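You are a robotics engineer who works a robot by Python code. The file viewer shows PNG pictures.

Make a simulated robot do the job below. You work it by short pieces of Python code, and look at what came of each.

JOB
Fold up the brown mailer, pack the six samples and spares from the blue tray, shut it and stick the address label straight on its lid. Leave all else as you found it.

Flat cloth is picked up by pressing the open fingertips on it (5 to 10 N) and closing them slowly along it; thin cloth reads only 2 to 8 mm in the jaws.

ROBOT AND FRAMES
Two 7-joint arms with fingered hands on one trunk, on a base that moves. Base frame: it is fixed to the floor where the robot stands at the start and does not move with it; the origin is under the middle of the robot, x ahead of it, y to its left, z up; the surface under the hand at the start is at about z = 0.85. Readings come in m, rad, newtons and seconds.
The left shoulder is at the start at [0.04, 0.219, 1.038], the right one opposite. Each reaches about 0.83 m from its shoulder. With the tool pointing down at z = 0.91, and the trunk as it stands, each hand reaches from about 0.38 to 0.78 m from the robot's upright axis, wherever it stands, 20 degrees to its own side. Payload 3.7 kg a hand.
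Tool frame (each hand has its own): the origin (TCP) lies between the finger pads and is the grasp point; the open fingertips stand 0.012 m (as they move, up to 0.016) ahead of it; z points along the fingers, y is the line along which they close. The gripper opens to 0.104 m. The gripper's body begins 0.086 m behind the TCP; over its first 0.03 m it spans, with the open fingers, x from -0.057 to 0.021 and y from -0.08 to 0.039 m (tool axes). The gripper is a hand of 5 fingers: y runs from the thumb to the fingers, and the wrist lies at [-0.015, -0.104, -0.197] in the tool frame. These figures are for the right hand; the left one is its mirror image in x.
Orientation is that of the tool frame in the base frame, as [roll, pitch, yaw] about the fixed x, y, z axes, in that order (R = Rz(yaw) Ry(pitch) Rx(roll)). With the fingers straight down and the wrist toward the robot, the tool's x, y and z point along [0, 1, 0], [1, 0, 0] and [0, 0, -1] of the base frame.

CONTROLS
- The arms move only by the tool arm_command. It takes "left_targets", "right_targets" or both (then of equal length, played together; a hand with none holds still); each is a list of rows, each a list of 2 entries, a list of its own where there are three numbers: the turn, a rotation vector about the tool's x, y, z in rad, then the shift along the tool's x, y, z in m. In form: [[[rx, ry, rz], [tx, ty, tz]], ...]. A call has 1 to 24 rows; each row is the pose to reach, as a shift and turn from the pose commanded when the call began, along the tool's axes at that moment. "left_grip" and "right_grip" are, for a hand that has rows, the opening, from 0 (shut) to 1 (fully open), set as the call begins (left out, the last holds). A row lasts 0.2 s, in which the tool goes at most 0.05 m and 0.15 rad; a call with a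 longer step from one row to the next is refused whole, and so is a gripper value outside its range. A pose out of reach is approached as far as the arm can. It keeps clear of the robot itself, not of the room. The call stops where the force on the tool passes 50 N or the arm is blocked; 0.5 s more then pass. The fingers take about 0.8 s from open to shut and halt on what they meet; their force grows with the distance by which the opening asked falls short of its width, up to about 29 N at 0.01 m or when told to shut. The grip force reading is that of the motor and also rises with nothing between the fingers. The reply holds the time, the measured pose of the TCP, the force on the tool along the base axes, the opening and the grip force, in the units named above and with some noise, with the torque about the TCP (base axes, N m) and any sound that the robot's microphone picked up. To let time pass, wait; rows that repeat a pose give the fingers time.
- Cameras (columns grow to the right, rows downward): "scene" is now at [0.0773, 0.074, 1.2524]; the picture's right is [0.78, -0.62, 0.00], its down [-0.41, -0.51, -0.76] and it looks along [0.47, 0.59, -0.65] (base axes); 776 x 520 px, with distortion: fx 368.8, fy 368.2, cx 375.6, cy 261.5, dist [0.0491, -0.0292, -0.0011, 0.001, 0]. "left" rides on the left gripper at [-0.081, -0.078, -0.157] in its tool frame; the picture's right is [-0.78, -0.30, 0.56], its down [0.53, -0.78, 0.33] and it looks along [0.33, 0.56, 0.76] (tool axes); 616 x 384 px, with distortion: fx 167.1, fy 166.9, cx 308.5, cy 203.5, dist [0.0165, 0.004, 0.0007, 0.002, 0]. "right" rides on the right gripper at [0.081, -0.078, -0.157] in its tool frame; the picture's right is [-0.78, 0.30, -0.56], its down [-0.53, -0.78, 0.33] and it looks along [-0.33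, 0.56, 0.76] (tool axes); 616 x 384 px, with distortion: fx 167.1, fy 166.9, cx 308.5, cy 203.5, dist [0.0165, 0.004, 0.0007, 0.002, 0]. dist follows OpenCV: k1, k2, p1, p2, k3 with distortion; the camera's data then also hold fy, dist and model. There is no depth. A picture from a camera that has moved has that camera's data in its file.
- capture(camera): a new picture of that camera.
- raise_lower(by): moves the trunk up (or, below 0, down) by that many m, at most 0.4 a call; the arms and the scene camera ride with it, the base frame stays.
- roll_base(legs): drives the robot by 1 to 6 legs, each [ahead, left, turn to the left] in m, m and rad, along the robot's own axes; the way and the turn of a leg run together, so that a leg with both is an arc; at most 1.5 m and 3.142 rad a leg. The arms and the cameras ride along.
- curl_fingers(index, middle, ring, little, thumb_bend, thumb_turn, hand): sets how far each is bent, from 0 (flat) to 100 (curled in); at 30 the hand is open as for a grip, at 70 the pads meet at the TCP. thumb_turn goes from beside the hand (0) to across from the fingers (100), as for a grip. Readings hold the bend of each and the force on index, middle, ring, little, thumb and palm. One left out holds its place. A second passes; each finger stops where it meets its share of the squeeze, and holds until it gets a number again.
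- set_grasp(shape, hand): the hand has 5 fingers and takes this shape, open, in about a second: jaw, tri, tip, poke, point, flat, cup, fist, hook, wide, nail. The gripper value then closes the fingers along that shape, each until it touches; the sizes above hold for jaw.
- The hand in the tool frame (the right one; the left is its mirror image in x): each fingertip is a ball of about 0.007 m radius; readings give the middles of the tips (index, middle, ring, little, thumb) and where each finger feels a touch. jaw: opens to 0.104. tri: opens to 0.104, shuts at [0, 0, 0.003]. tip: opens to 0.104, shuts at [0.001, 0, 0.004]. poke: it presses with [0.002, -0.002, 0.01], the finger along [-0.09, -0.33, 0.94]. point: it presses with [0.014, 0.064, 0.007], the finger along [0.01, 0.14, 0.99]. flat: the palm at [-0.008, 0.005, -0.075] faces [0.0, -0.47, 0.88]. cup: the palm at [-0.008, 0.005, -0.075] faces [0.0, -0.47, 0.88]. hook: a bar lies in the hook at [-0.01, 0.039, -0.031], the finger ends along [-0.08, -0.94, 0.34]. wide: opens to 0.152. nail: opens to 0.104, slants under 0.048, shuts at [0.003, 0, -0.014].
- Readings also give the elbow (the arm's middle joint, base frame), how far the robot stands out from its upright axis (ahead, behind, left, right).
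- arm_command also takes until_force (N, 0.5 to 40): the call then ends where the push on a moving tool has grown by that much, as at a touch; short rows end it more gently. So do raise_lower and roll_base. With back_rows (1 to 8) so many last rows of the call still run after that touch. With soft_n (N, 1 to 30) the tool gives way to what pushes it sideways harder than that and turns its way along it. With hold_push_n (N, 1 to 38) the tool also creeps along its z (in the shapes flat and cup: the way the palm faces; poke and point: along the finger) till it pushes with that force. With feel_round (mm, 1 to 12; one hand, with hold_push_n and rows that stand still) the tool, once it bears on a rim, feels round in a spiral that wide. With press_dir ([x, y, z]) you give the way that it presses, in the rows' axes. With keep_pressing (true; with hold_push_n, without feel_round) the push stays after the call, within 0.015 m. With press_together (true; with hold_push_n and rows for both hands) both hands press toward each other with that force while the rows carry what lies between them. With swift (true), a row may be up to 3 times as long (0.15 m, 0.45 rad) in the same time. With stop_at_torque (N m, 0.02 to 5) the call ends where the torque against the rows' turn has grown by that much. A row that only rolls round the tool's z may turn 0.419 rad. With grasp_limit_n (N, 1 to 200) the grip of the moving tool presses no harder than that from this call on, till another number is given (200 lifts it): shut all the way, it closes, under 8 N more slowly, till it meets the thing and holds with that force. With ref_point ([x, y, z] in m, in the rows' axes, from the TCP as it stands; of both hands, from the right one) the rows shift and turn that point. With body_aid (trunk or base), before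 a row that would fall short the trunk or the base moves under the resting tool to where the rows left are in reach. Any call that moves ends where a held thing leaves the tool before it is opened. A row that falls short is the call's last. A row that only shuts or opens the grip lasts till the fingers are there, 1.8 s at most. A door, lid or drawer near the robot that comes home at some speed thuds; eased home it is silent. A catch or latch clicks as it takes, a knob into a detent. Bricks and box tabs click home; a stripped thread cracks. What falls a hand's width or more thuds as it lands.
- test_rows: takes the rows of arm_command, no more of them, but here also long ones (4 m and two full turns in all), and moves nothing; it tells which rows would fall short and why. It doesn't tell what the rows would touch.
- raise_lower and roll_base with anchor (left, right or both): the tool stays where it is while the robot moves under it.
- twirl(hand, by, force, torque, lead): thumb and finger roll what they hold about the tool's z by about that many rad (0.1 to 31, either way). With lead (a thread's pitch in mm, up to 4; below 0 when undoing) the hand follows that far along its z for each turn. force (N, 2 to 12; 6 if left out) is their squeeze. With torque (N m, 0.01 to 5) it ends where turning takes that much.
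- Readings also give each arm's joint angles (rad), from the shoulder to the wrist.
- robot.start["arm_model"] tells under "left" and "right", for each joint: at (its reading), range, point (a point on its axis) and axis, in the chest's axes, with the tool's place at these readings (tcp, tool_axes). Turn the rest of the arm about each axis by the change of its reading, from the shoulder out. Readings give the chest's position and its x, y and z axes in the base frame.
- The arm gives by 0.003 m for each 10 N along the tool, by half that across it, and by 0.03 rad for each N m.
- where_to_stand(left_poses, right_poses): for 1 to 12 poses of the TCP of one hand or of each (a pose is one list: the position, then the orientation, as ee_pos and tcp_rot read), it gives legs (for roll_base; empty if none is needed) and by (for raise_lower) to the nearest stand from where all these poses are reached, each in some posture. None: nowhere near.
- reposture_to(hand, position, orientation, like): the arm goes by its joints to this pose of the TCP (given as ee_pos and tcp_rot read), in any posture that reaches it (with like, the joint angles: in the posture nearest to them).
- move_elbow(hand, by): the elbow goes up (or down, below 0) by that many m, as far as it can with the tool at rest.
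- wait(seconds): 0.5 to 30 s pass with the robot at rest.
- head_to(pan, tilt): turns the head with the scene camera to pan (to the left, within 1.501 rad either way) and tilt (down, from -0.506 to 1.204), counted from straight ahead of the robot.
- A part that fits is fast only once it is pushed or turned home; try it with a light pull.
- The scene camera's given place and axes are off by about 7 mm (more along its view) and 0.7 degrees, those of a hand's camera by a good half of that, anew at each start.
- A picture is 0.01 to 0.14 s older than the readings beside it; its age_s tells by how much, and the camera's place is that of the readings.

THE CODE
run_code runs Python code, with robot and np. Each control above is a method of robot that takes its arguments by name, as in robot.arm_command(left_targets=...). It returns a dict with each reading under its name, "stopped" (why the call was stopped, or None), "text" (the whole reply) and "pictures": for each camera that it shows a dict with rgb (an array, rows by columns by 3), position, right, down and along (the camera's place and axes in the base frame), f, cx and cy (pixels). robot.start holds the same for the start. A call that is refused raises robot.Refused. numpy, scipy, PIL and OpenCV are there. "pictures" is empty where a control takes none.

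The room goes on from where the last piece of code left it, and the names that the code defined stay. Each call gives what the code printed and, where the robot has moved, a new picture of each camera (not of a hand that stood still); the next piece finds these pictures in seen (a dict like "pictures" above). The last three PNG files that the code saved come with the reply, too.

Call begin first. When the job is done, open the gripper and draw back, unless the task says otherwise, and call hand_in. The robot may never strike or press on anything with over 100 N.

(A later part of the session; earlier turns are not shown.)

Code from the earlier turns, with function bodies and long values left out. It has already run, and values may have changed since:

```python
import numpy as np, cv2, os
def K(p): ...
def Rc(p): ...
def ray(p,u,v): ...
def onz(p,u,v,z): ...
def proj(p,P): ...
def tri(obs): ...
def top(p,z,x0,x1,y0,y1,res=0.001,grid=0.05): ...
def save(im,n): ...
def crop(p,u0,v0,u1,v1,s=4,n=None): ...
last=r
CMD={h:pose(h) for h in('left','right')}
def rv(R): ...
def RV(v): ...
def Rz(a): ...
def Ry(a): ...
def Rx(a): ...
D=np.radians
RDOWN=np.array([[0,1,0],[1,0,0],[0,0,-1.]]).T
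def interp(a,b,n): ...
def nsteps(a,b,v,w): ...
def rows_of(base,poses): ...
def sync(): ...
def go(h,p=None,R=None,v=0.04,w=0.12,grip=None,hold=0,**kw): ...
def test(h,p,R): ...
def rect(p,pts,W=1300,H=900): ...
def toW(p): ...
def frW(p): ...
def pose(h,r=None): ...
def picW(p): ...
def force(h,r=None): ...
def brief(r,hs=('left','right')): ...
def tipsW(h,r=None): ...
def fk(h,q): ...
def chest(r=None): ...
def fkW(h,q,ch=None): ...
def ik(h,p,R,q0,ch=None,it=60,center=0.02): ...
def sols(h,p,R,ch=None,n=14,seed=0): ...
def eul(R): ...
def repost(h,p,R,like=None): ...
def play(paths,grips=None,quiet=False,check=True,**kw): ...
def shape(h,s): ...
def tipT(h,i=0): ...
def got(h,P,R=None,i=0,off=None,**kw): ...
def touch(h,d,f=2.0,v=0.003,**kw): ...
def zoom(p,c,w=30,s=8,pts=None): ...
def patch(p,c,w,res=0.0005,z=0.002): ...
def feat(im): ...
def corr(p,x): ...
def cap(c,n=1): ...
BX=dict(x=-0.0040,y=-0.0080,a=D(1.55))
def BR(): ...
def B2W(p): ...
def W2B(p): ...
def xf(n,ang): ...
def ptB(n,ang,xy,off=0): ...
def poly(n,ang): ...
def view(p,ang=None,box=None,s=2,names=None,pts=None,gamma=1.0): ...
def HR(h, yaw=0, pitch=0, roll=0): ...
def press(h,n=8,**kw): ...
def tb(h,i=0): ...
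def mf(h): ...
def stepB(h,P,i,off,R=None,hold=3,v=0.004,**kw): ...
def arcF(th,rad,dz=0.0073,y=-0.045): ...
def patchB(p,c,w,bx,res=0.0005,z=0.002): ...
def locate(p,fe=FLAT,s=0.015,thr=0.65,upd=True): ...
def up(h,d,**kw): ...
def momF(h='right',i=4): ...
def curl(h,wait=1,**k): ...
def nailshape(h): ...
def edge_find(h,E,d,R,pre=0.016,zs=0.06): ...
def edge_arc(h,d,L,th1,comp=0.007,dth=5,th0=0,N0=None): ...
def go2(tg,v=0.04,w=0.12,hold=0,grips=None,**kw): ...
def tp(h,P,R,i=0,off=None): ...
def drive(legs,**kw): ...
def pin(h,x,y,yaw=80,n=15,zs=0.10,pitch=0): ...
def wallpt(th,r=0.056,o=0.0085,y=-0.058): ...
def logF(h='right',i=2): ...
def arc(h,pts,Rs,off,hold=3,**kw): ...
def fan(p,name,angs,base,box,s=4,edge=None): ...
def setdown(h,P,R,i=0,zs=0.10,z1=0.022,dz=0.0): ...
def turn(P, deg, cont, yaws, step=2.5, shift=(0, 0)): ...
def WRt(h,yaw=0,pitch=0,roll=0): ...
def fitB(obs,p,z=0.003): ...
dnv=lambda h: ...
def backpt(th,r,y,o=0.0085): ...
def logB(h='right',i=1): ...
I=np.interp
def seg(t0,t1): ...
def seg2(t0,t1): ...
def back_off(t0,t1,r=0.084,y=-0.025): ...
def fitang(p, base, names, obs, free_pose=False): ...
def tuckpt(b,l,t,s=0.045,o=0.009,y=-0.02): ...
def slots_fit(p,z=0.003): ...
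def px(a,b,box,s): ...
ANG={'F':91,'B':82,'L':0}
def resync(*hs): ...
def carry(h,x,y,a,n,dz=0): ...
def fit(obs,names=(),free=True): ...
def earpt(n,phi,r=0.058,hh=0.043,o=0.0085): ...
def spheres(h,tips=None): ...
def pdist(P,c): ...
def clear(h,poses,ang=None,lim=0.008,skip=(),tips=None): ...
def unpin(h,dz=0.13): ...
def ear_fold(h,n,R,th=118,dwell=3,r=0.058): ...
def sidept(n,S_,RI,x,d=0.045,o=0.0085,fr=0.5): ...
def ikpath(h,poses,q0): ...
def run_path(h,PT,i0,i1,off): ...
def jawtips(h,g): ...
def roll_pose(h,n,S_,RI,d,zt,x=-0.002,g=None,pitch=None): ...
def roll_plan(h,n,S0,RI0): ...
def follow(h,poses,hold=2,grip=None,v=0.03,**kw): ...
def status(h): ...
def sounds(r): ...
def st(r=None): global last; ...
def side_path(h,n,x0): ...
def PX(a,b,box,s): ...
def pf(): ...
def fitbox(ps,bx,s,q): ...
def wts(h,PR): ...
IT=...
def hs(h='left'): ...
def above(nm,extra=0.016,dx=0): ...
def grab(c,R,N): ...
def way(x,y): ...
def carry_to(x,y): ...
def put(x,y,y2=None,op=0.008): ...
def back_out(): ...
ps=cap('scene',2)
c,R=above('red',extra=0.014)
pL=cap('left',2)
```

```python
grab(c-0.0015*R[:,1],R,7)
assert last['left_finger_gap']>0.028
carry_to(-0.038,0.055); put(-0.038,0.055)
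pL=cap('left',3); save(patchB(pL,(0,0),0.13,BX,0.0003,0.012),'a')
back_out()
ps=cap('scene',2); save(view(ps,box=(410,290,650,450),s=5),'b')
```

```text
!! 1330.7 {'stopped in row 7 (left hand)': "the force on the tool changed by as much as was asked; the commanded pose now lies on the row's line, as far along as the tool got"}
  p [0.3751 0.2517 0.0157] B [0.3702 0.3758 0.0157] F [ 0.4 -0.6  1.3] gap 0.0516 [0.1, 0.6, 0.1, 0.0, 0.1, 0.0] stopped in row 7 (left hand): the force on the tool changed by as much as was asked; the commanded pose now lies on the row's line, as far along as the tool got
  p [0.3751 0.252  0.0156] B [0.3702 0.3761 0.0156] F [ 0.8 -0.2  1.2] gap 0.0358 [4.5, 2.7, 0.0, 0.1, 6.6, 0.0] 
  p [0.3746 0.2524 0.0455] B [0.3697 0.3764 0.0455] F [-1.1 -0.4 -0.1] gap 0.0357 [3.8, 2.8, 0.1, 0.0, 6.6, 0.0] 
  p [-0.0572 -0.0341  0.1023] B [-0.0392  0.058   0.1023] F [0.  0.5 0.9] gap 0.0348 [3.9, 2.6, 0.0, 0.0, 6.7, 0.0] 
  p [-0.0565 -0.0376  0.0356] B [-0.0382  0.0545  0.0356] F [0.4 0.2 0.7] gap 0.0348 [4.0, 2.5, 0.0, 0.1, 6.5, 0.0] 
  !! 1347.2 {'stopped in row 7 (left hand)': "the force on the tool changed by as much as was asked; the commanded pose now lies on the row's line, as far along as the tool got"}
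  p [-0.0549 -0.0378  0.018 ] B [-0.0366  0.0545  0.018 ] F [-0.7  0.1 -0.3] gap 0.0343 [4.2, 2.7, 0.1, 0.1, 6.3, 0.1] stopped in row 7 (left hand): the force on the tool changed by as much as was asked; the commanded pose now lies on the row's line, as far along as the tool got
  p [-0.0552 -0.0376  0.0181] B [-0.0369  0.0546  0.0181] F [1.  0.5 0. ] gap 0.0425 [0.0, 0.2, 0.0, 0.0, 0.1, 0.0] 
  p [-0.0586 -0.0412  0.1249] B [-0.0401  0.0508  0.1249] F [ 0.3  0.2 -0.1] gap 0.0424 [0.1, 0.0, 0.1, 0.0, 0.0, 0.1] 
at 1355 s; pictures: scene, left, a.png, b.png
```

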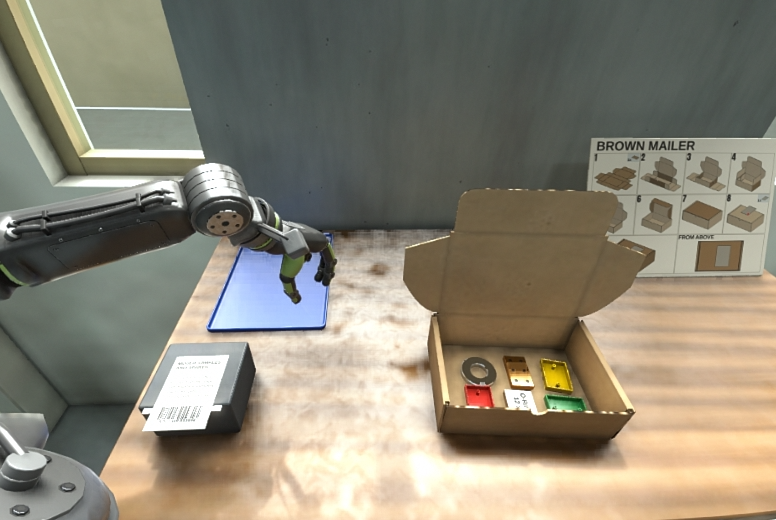

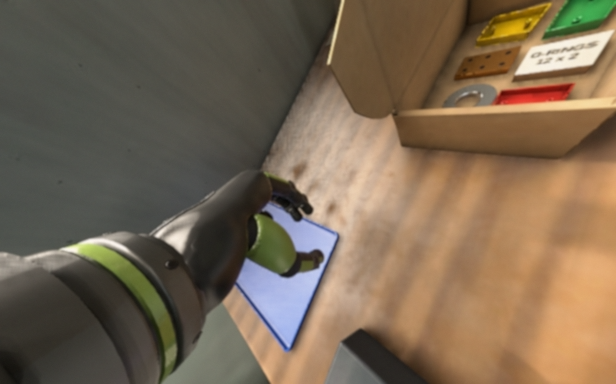

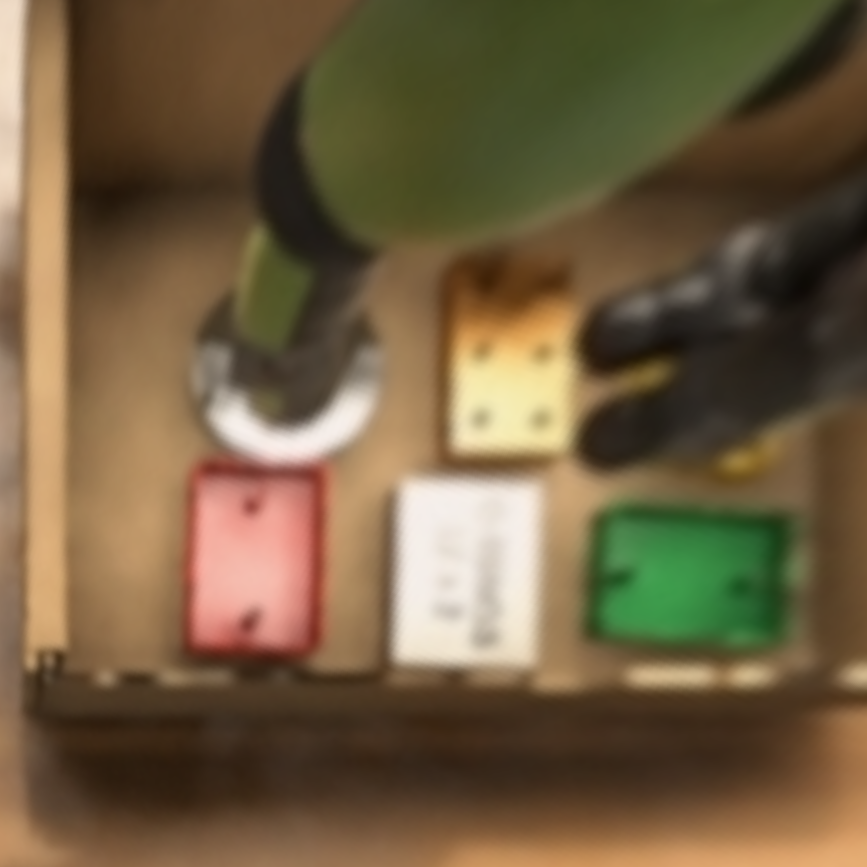

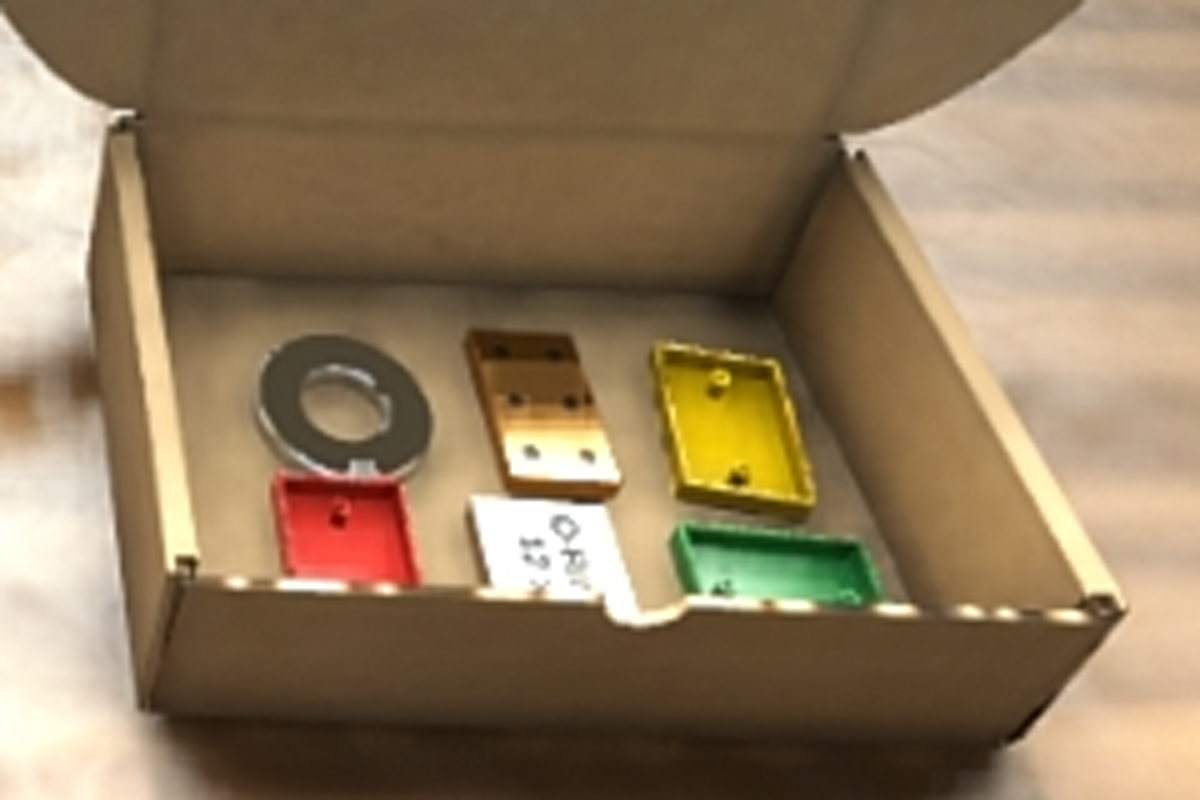

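```python
go('left',[0.06,0.25,0.2],WRt('left',20,0),quiet=True)
def goto(x,y,hd):
    c,C=chest(); h0=np.arctan2(C[1,0],C[0,0]); d=Rz(-h0)@np.array([x-c[0],y-c[1],0])
    legs=[]
    if np.hypot(d[0],d[1])>0.004: legs.append([float(d[0]),float(d[1]),0])
    if abs(D(hd)-h0)>0.005: legs.append([0,0,float(D(hd)-h0)])
    return drive(legs)
goto(-0.54,0.17,-4.3); goto(-0.525,-0.057,-4.3)
st(robot.head_to(pan=0,tilt=0.7)); sync()
print(pose('left')[0],pose('right')[0],chest())
ps=cap('scene',3); save(view(ps,ANG,box=(220,110,540,440),s=4),'a')
```

```text
[-0.0926, 0.296, 0.33] None [-0.5403  0.1716  0.3184]
[0.0153, 0.088, 0.321] None [-0.5245 -0.0607  0.3175]
[-0.1007  0.2771  0.2018] [-0.1672 -0.4088  0.1417] (array([-0.5257, -0.0603,  0.3181]), array([[ 0.9972,  0.0757,  0.0004],
       [-0.0757,  0.9972,  0.    ],
       [-0.0004,  0.    ,  1.    ]]))
at 1362 s; pictures: scene, right, left, a.png
```

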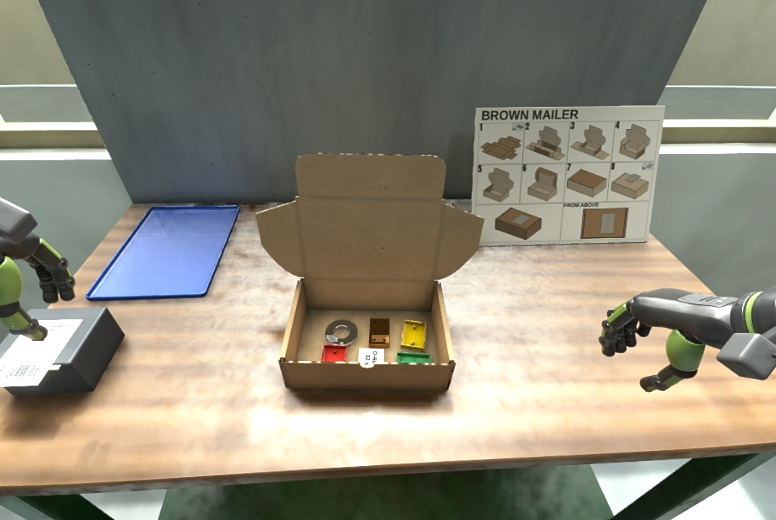

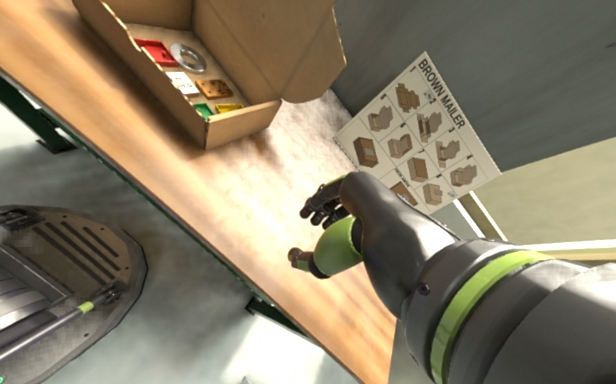

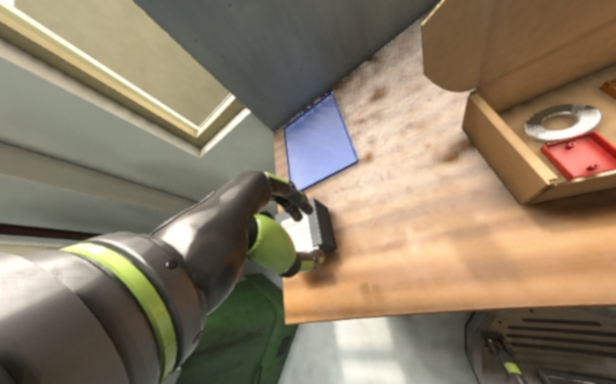

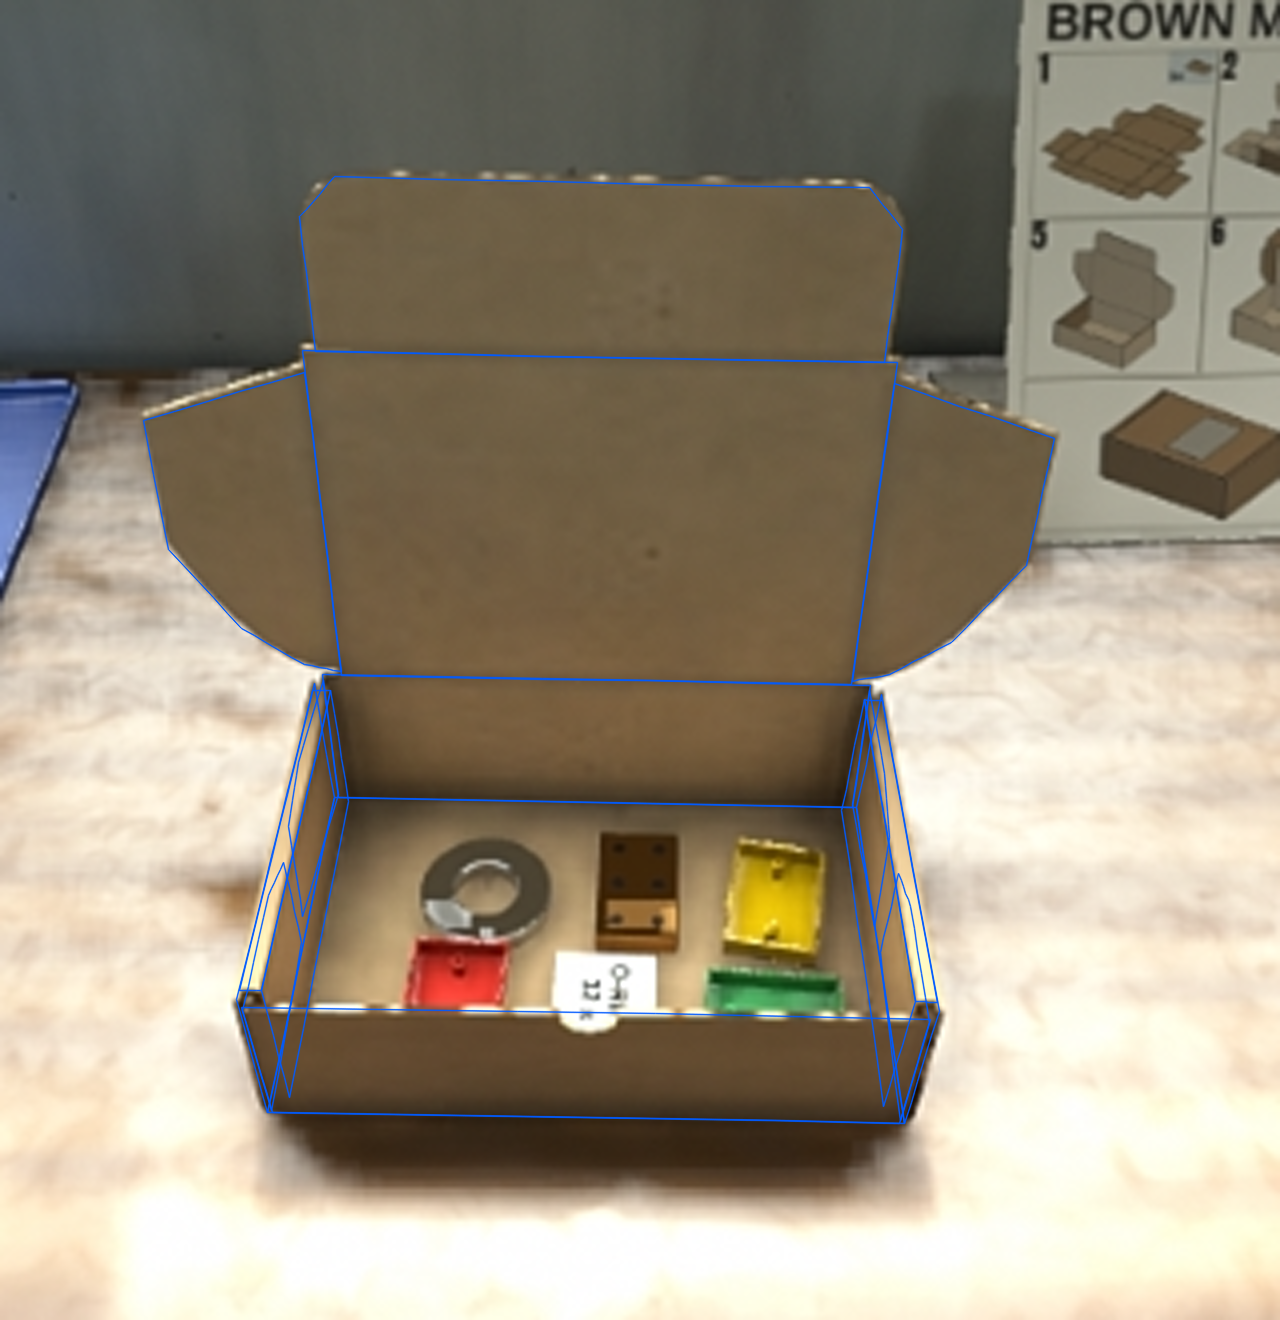

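```python
print(ANG)
def tuckpose(T_,L_=0,d=0.047,y=-0.02,lead=None):
    an=dict(ANG); an.update(T=T_,L=L_)
    P=ptB('T',an,(0.316+d,y)); lead=I(T_,[0,15,45,90],[0,12,10,-14]) if lead is None else lead
    R=HR('right',0,an['B']+L_-90+T_+lead)
    return (B2W(P)-R@np.array([0,0,0.003]),R),an
TP=[tuckpose(T_,I(T_,[0,20,50,90],[0,4,4,2])) for T_ in np.arange(0,93,7.5)]
for q in TP[::3]: print(W2B(q[0][0]).round(3))
ikpath('right',[q[0] for q in TP],last['right_joint angles'])
clear('right',[q[0] for q in TP],[q[1] for q in TP],lim=0.01,tips=jawtips('right',0.03))
p0,R0=TP[0][0]
go('right',B2W([-0.05,-0.22,0.30]),HR('right',10,0),grip=0.45,quiet=True)
go('right',B2W([0.02,-0.05,0.35]),R0,quiet=True)
go('right',p0-0.06*R0[:,2],R0,quiet=True); resync('right')
ps=cap('scene',2); pl=cap('left',2)
save(view(pl,ANG,s=2),'a')
```

```text
{'F': np.float64(87.17525150226156), 'B': np.float64(85.36779144349036), 'L': 0, 'Fer': 89, 'Ber': 90, 'Fel': 89, 'Bel': 88, 'Sl': np.float64(89.46229566348579), 'Rl': 90, 'Il': 90, 'Sr': np.float64(88.51670196570086), 'Rr': 90, 'Ir': 90}
[ 0.105 -0.02   0.285]
[ 0.071 -0.02   0.281]
[ 0.055 -0.02   0.271]
[ 0.047 -0.02   0.256]
[ 0.046 -0.02   0.238]
    0 [ 1.85  0.15 -1.46  1.07  1.29 -1.5   0.91]
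    6 [ 1.42  0.39 -1.48  2.04 -0.14 -1.64  1.47]
    12 [ 0.63  0.24 -0.99  1.98 -1.02 -1.13  1.19]
  margin [0.51 0.6  0.59 0.52 0.45 0.39 0.37 0.41 0.46 0.47 0.48 0.5  0.54]
clear right {'T/index': (-0.0009, 2), 'T/indextip': (0.0001, 12), 'T/middle': (0.0043, 2), 'T/middletip': (0.0001, 12), 'T/ring': (0.0037, 2), 'T/ringtip': (0.0007, 2), 'T/little': (0.0025, 2), 'T/littletip': (-0.0, 2), 'T/thumb': (-0.0015, 12), 'T/thumbtip': (0.0008, 12)}
at 1368 s; pictures: scene, right, a.png
```

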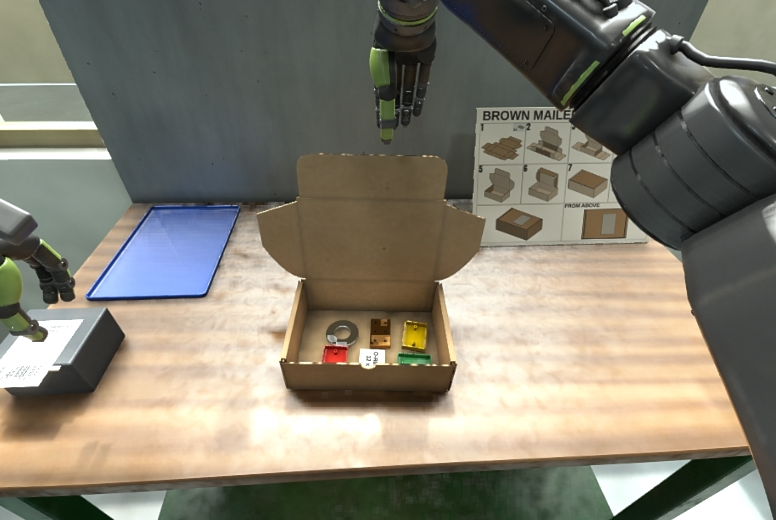

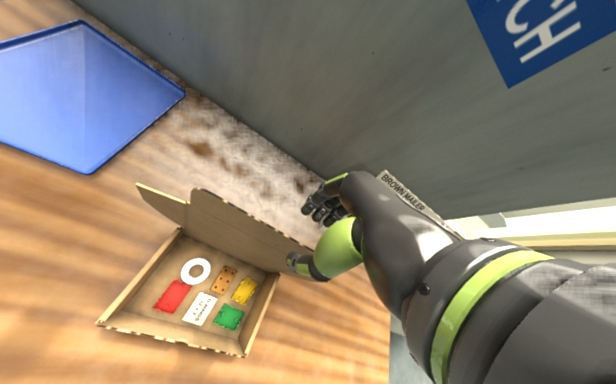

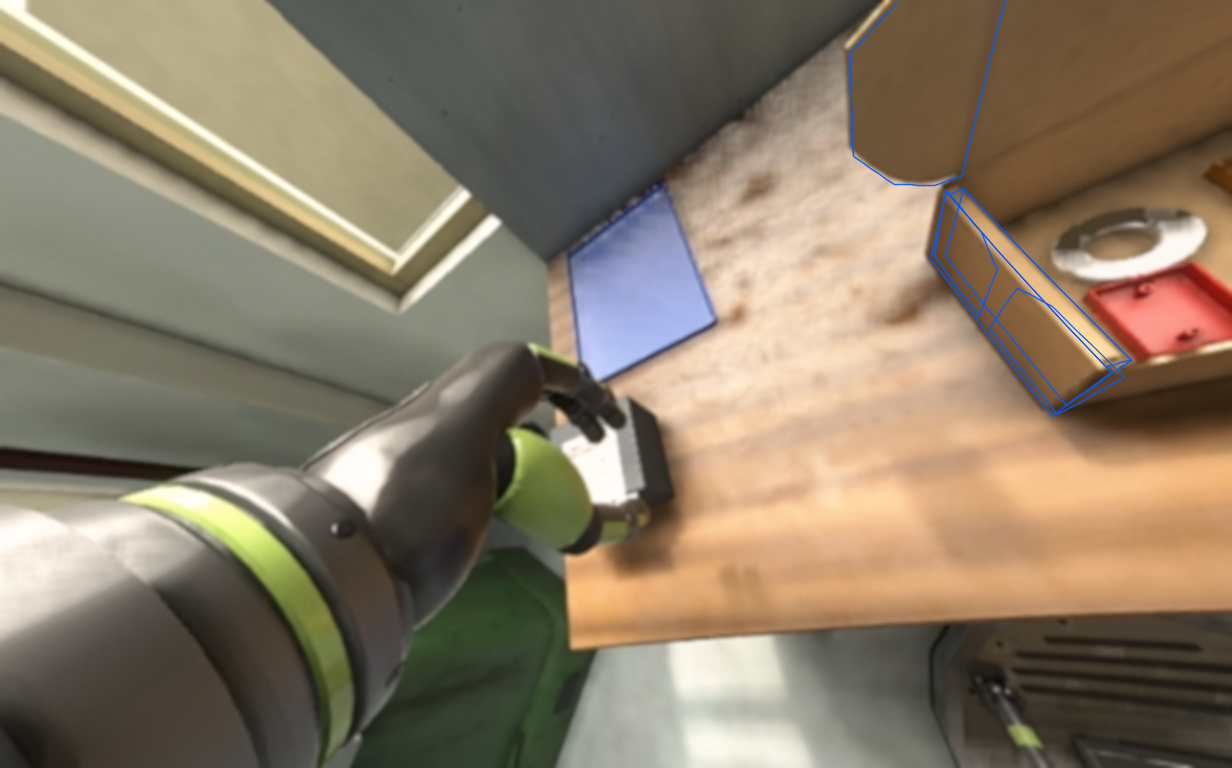

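```python
go('left',B2W([0.08,0.27,0.2]),HR('left',50,25),quiet=True)
go('right',p0,R0,quiet=True,v=0.02,until_force=3); resync('right')
go('right',grip=0,hold=7,grasp_limit_n=20,quiet=True); status('right')
pl=cap('left',2); save(view(pl,ANG,s=2),'a')
```

```text
mid [ 0.1072 -0.0293  0.2833] th [ 0.0949 -0.0196  0.2844] F [ 0.1  0.  -0.1] [9.4, 3.2, 4.2, 3.1, 20.0, 0.0] gap 0.0 pin [-0.   0.2 -0. ]  []
at 1379 s; pictures: scene, right, left, a.png
```

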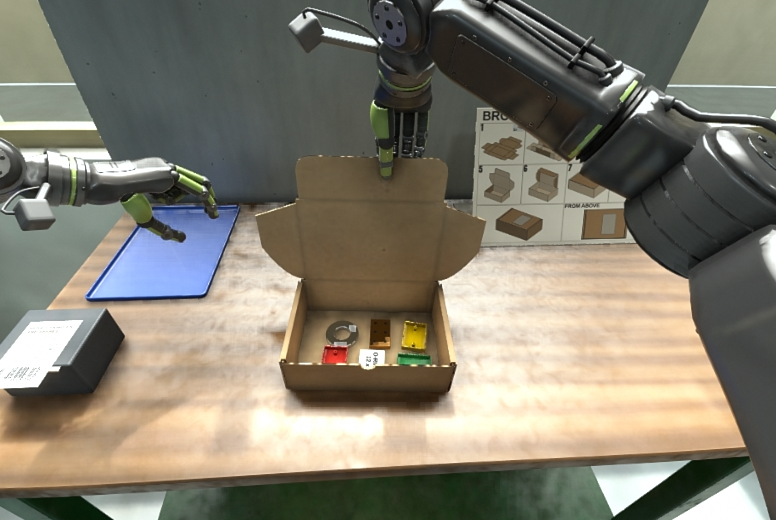

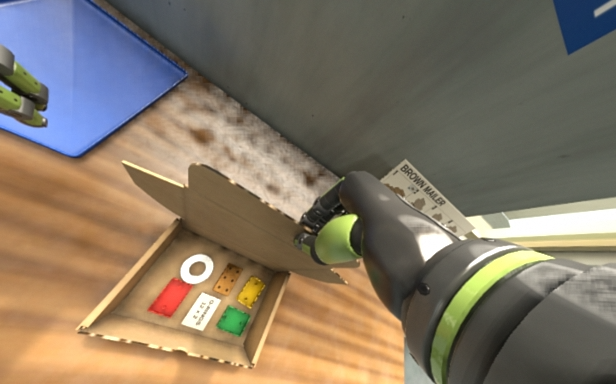

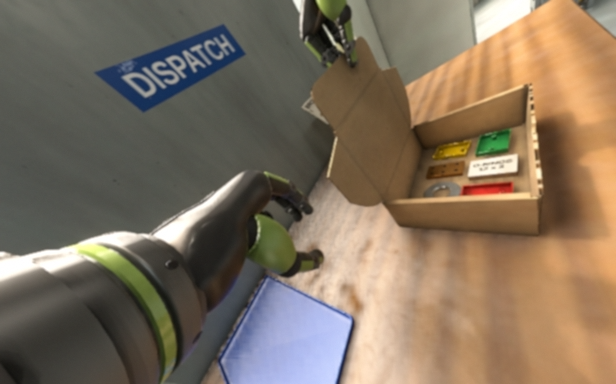

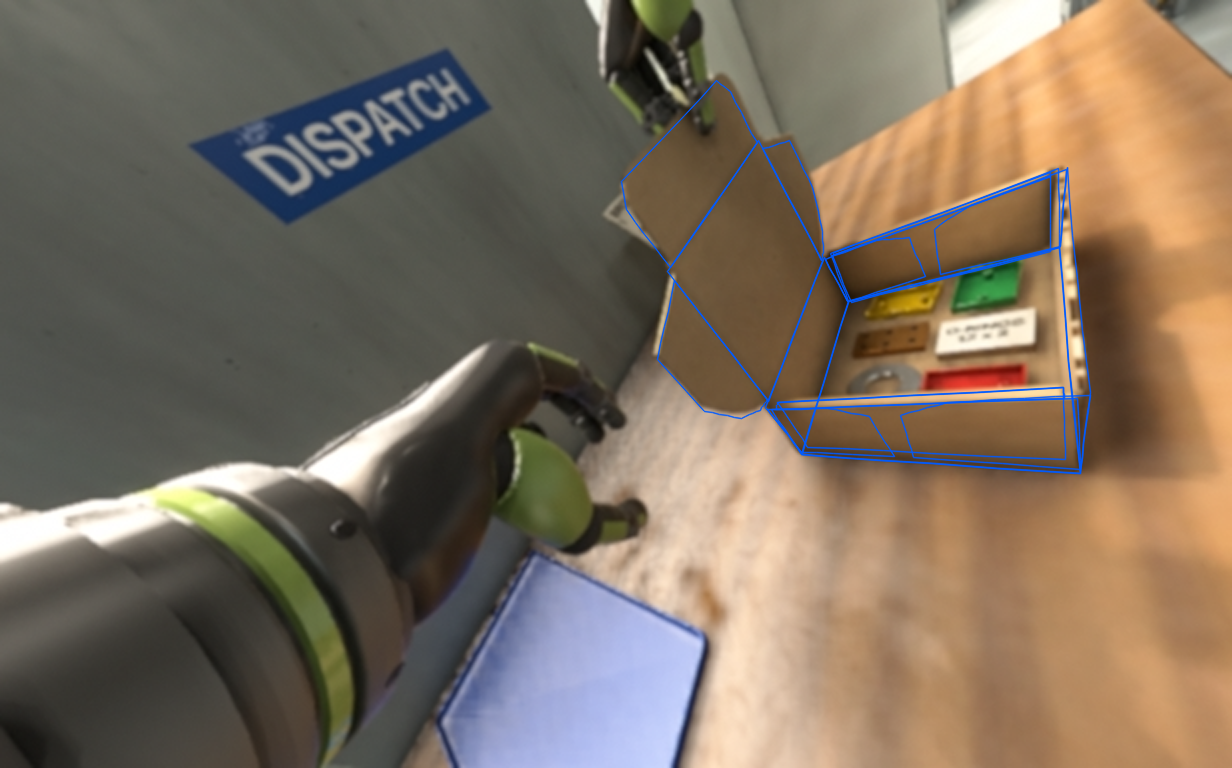

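```python
for q in TP[1:5]:
    follow('right',[q[0]],hold=2); status('right')
pl=cap('left',2); save(view(pl,q[1],box=(280,0,580,260),s=4),'a')
```

```text
mid [ 0.0958 -0.0314  0.2846] th [ 0.0843 -0.0215  0.2817] F [-0.2 -0.1  5.3] [9.8, 3.1, 4.2, 4.7, 21.7, 0.0] gap 0.0 pin [-0.1  0.1  0.2]  []
mid [ 0.0836 -0.0328  0.2846] th [ 0.0721 -0.0221  0.2788] F [-1.1 -0.1  4.9] [10.5, 2.4, 4.3, 5.5, 22.5, 0.1] gap 0.0 pin [-0.2  0.2  0.1]  []
mid [ 0.0738 -0.0318  0.2857] th [ 0.0631 -0.0211  0.2785] F [-0.9 -0.3  6.1] [11.5, 2.3, 4.5, 5.6, 22.5, 0.1] gap 0.0 pin [ 0.1  0.  -0.3]  []
mid [ 0.0694 -0.0335  0.282 ] th [ 0.0592 -0.0229  0.2766] F [-1.2 -0.7  7.1] [10.1, 2.0, 4.1, 6.2, 20.5, 0.1] gap 0.0 pin [ 0.2 -0.4 -0. ]  []
at 1384 s; pictures: scene, right, a.png
```

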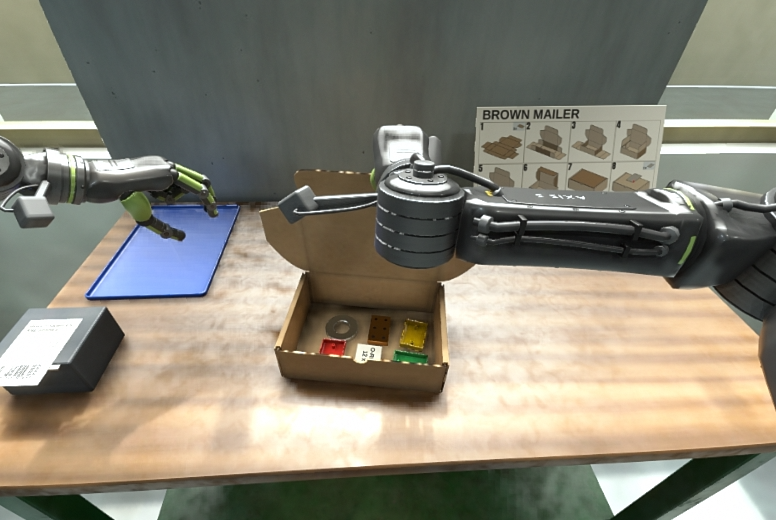

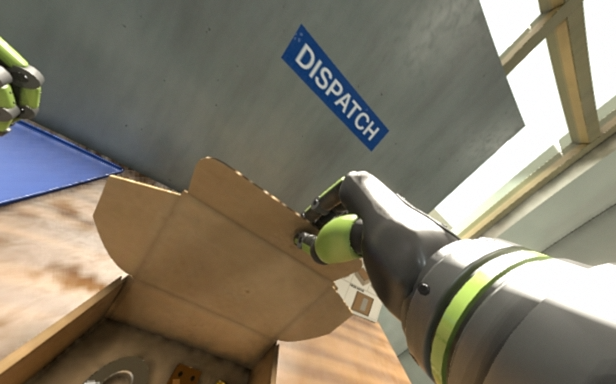

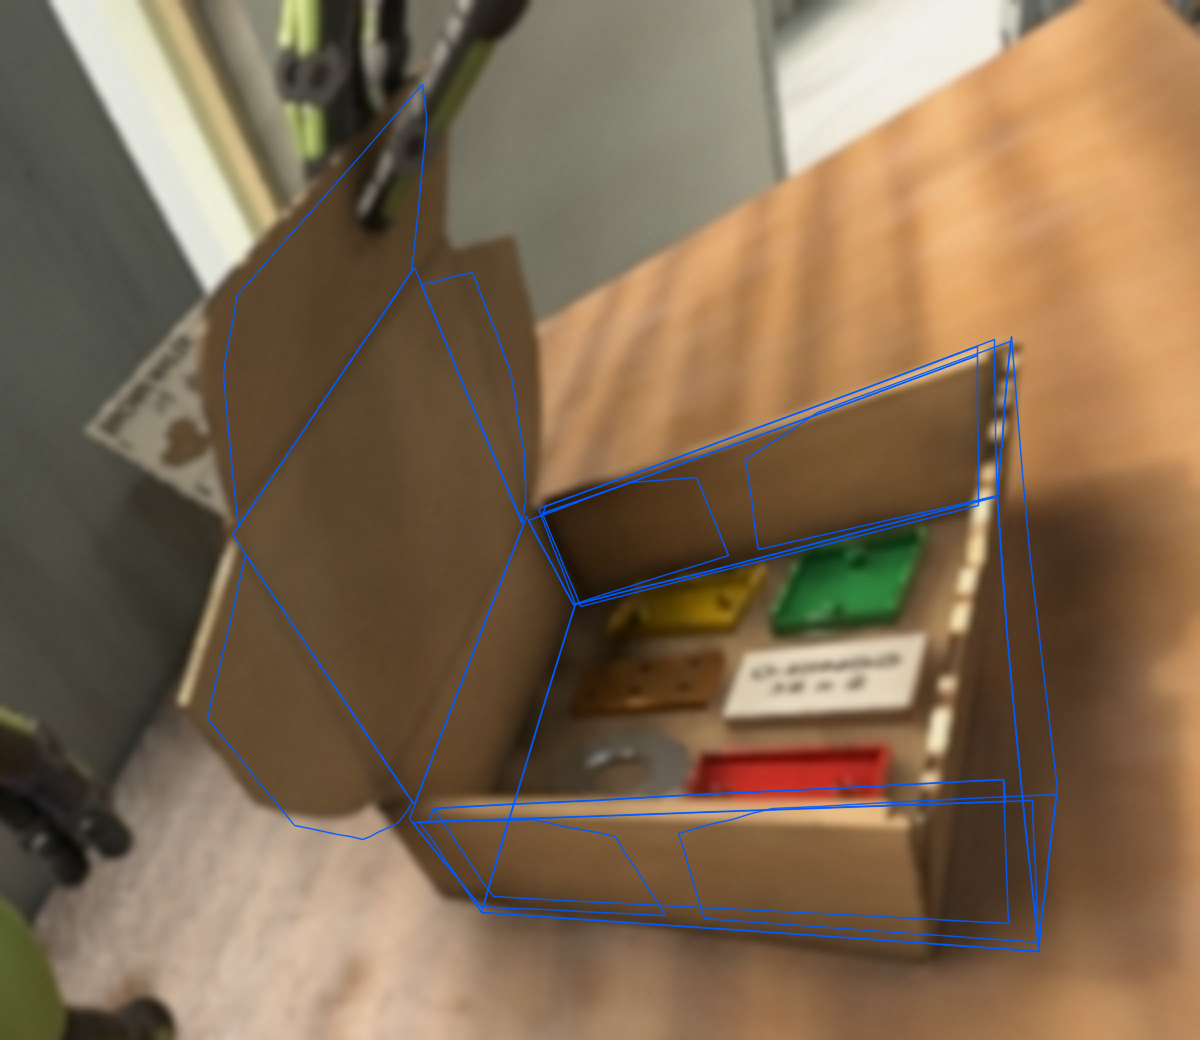

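```python
ps=cap('scene',2); pr=cap('right',2)
save(view(ps,None,box=(240,150,480,410),s=5),'b'); save(view(pr,None,box=(80,140,380,384),s=4),'c')
```

```text
at 1384 s; pictures: b.png, c.png
```

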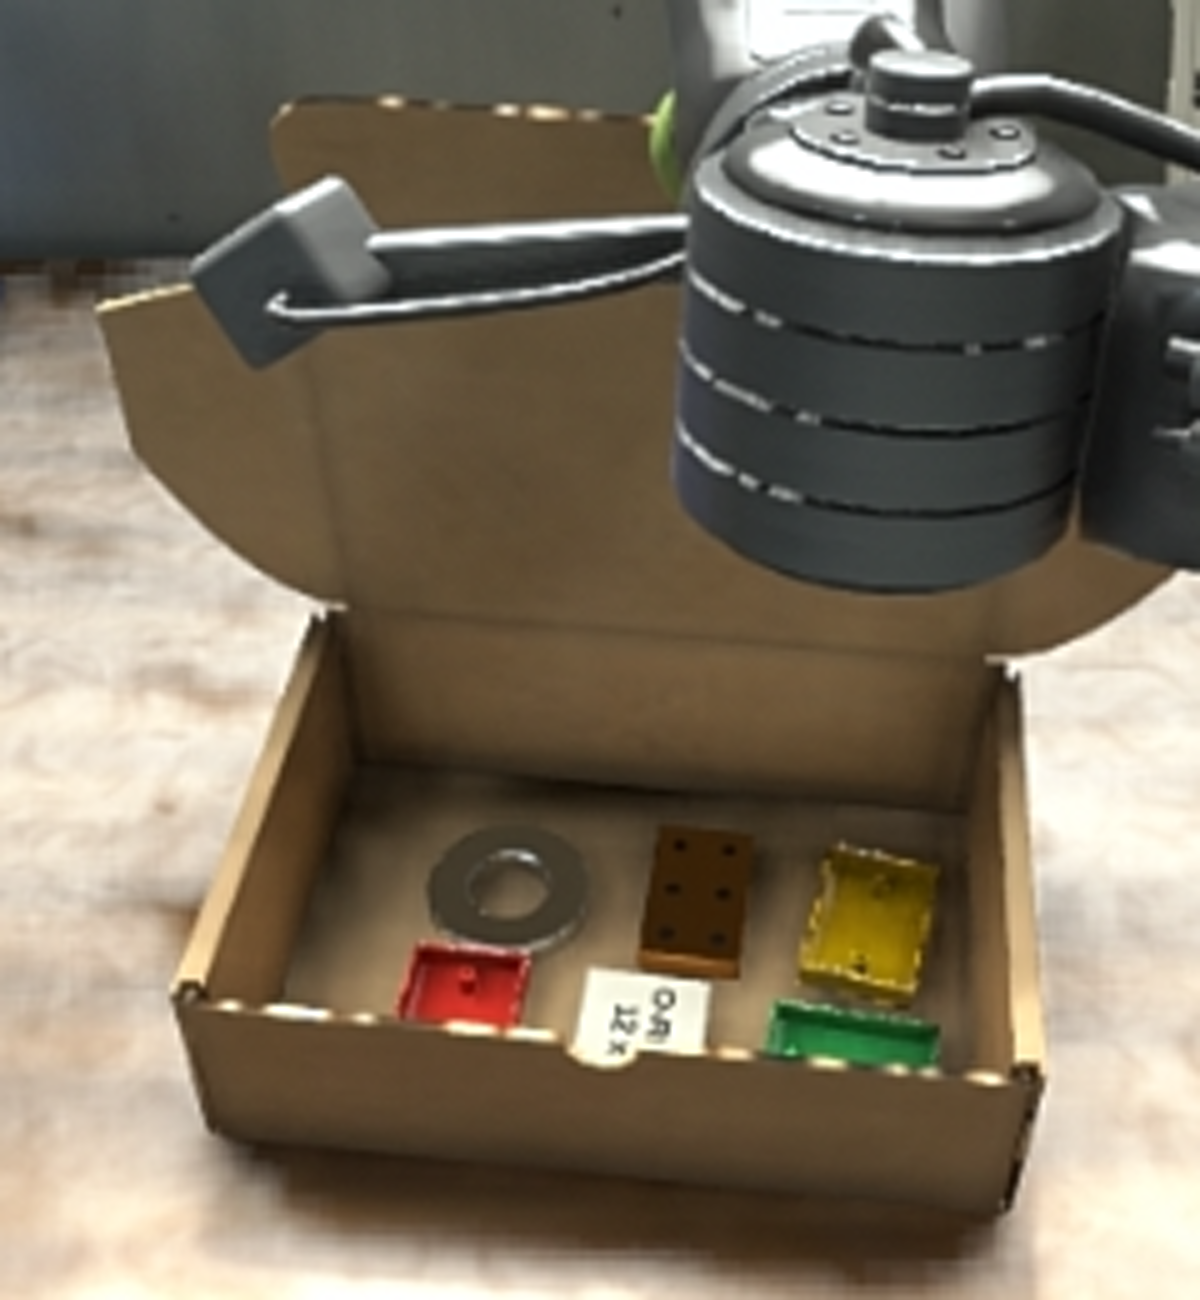

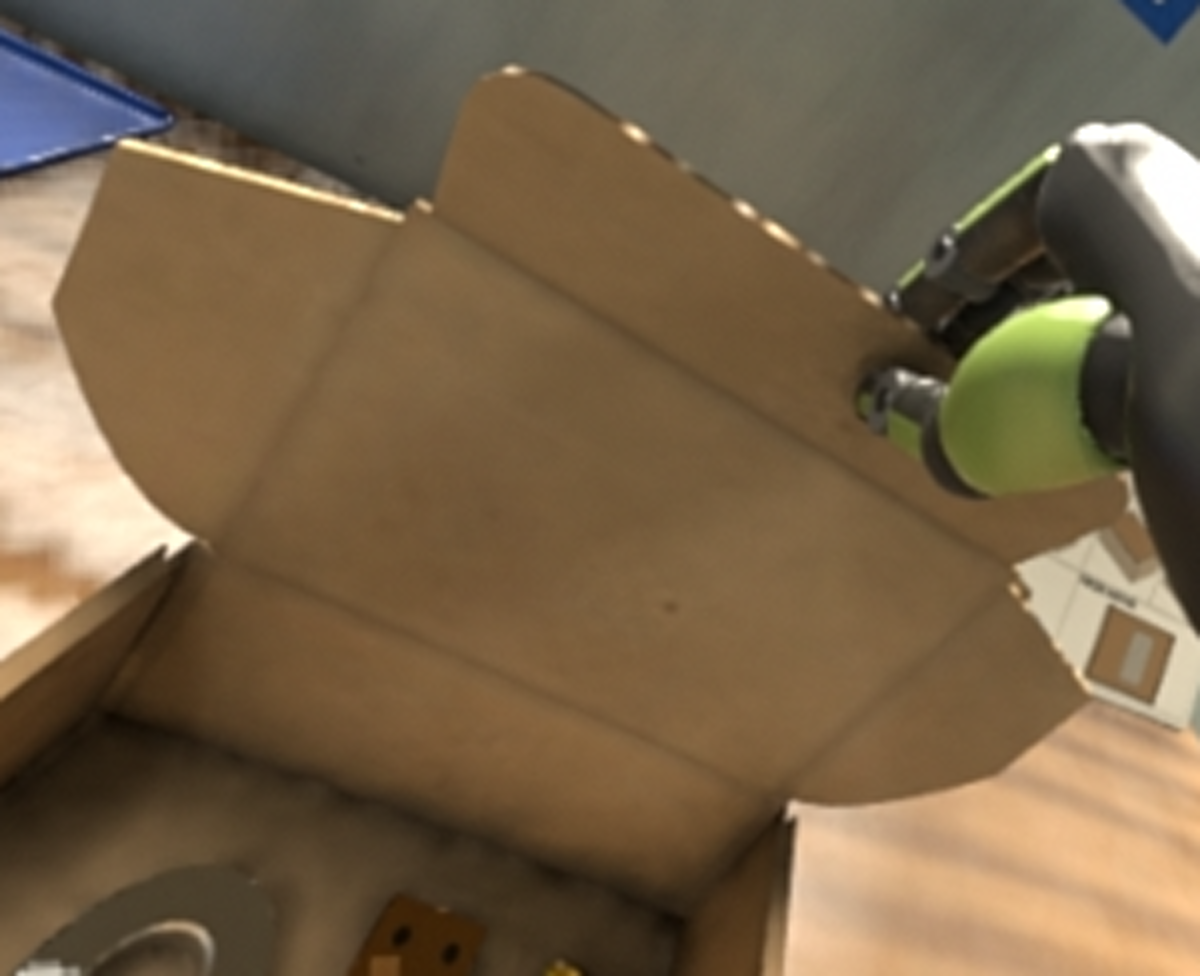

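```python
b1=(240,150,480,410); b2=(80,140,380,384); b3=(280,0,580,260)
ANG['T']=20; a_old=BX['a']
obs=[(ps,'F',(-0.082,0.1225),PX(212,1130,b1,5)),(ps,'F',(-0.082,-0.1225),PX(1000,1212,b1,5)),(ps,'F',(-0.158,0.1225),PX(184,1003,b1,5)),(ps,'F',(-0.158,-0.1225),PX(1034,1083,b1,5)),
 (ps,'B',(0.157,0.1225),PX(328,610,b1,5)),(ps,'B',(0.157,-0.1225),PX(1008,662,b1,5)),(ps,'Wl',(0.284,0.18),PX(100,308,b1,5)),(ps,'T',(0.384,0.097),PX(292,102,b1,5)),
 (pr,'Wl',(0.284,0.18),PX(122,144,b2,4)),(pr,'Wr',(0.284,-0.18),PX(1090,690,b2,4)),(pr,'T',(0.384,0.097),PX(512,68,b2,4)),(pr,'L',(0.316,0.109),PX(434,210,b2,4)),(pr,'L',(0.316,-0.109),PX(1014,568,b2,4)),
 (pl,'Wl',(0.284,0.18),PX(182,704,b3,4)),(pl,'Wr',(0.284,-0.18),PX(512,238,b3,4))]
fit(obs,['F','B','L','T'])
p,R=pose('right'); Rt,tt_=xf('T',ANG); loc=Rt.T@(W2B(p+R@[0,0,0.003])-tt_); print('pinch on tuck',loc)
```

```text
pose -0.0136 -0.0910 -9.45 {'F': 86.4, 'B': 87.3, 'L': 6.2, 'T': 24.1} [ 1.5  0.6 -1.9 -0.6 -1.2 -0.1 -1.8 -0.2 -1.   0.  -1.2  0.6 -1.2  1.5 -0.2  2.6 -0.1  0.5  0.4  1.5  3.5  2.   0.6  0.8 -0.7 -0.8  1.2  3.5 -0.1  1.9]
pinch on tuck [ 0.364  -0.0217 -0.0043]
at 1384 s; pictures: none, as the robot has not moved
```

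```python
ANG['B']=86.5
def tuckpose(T_,L_=0,d=0.048,y=-0.0215,lead=None):
    an=dict(ANG); an.update(T=T_,L=L_)
    P=ptB('T',an,(0.316+d,y),-0.003); lead=I(T_,[25,45,90],[14,8,-12]) if lead is None else lead
    R=BR()@Ry(D(-(an['B']+L_-90+T_+lead)))@Rz(D(4))@RDOWN
    return (B2W(P)-R@np.array([0,0,0.003]),R),an
print(W2B(tuckpose(25,6)[0][0]),W2B(CMD['right'][0]),rv(tuckpose(25,6)[0][1]@CMD['right'][1].T))
for T_,L_ in ((35,5),(45,4),(55,3),(65,3)):
    q=tuckpose(T_,L_); follow('right',[q[0]],hold=2); status('right')
pl=cap('left',2); save(view(pl,q[1],box=(280,0,580,260),s=4),'a')
```

```text
[ 0.0582 -0.0215  0.2814] [ 0.0582 -0.0194  0.2785] [-0.0478 -0.0141 -0.0364]
mid [ 0.0584 -0.033   0.2823] th [ 0.0484 -0.0212  0.2735] F [-1.6  1.2  4.4] [14.1, 1.9, 3.0, 5.1, 23.0, 0.1] gap 0.0 pin [-0.3 -0.   0.1]  []
mid [ 0.0551 -0.0347  0.2778] th [ 0.0462 -0.0228  0.268 ] F [-1.7  0.9  6.6] [14.5, 2.0, 3.0, 4.1, 21.1, 0.1] gap 0.0 pin [-0.4  0.   0.2]  []
mid [ 0.0533 -0.0327  0.2733] th [ 0.0438 -0.0222  0.2638] F [-1.6  2.6  8. ] [13.9, 2.0, 3.8, 3.8, 19.5, 0.0] gap 0.0 pin [-0.  -0.1 -0.2]  []
mid [ 0.0483 -0.0341  0.2668] th [ 0.0413 -0.0226  0.2561] F [-1.2  2.9  6.9] [15.5, 1.8, 3.1, 2.5, 18.0, 0.0] gap 0.0 pin [ 0.3  0.2 -0.1]  []
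at 1387 s; pictures: scene, right, a.png
```

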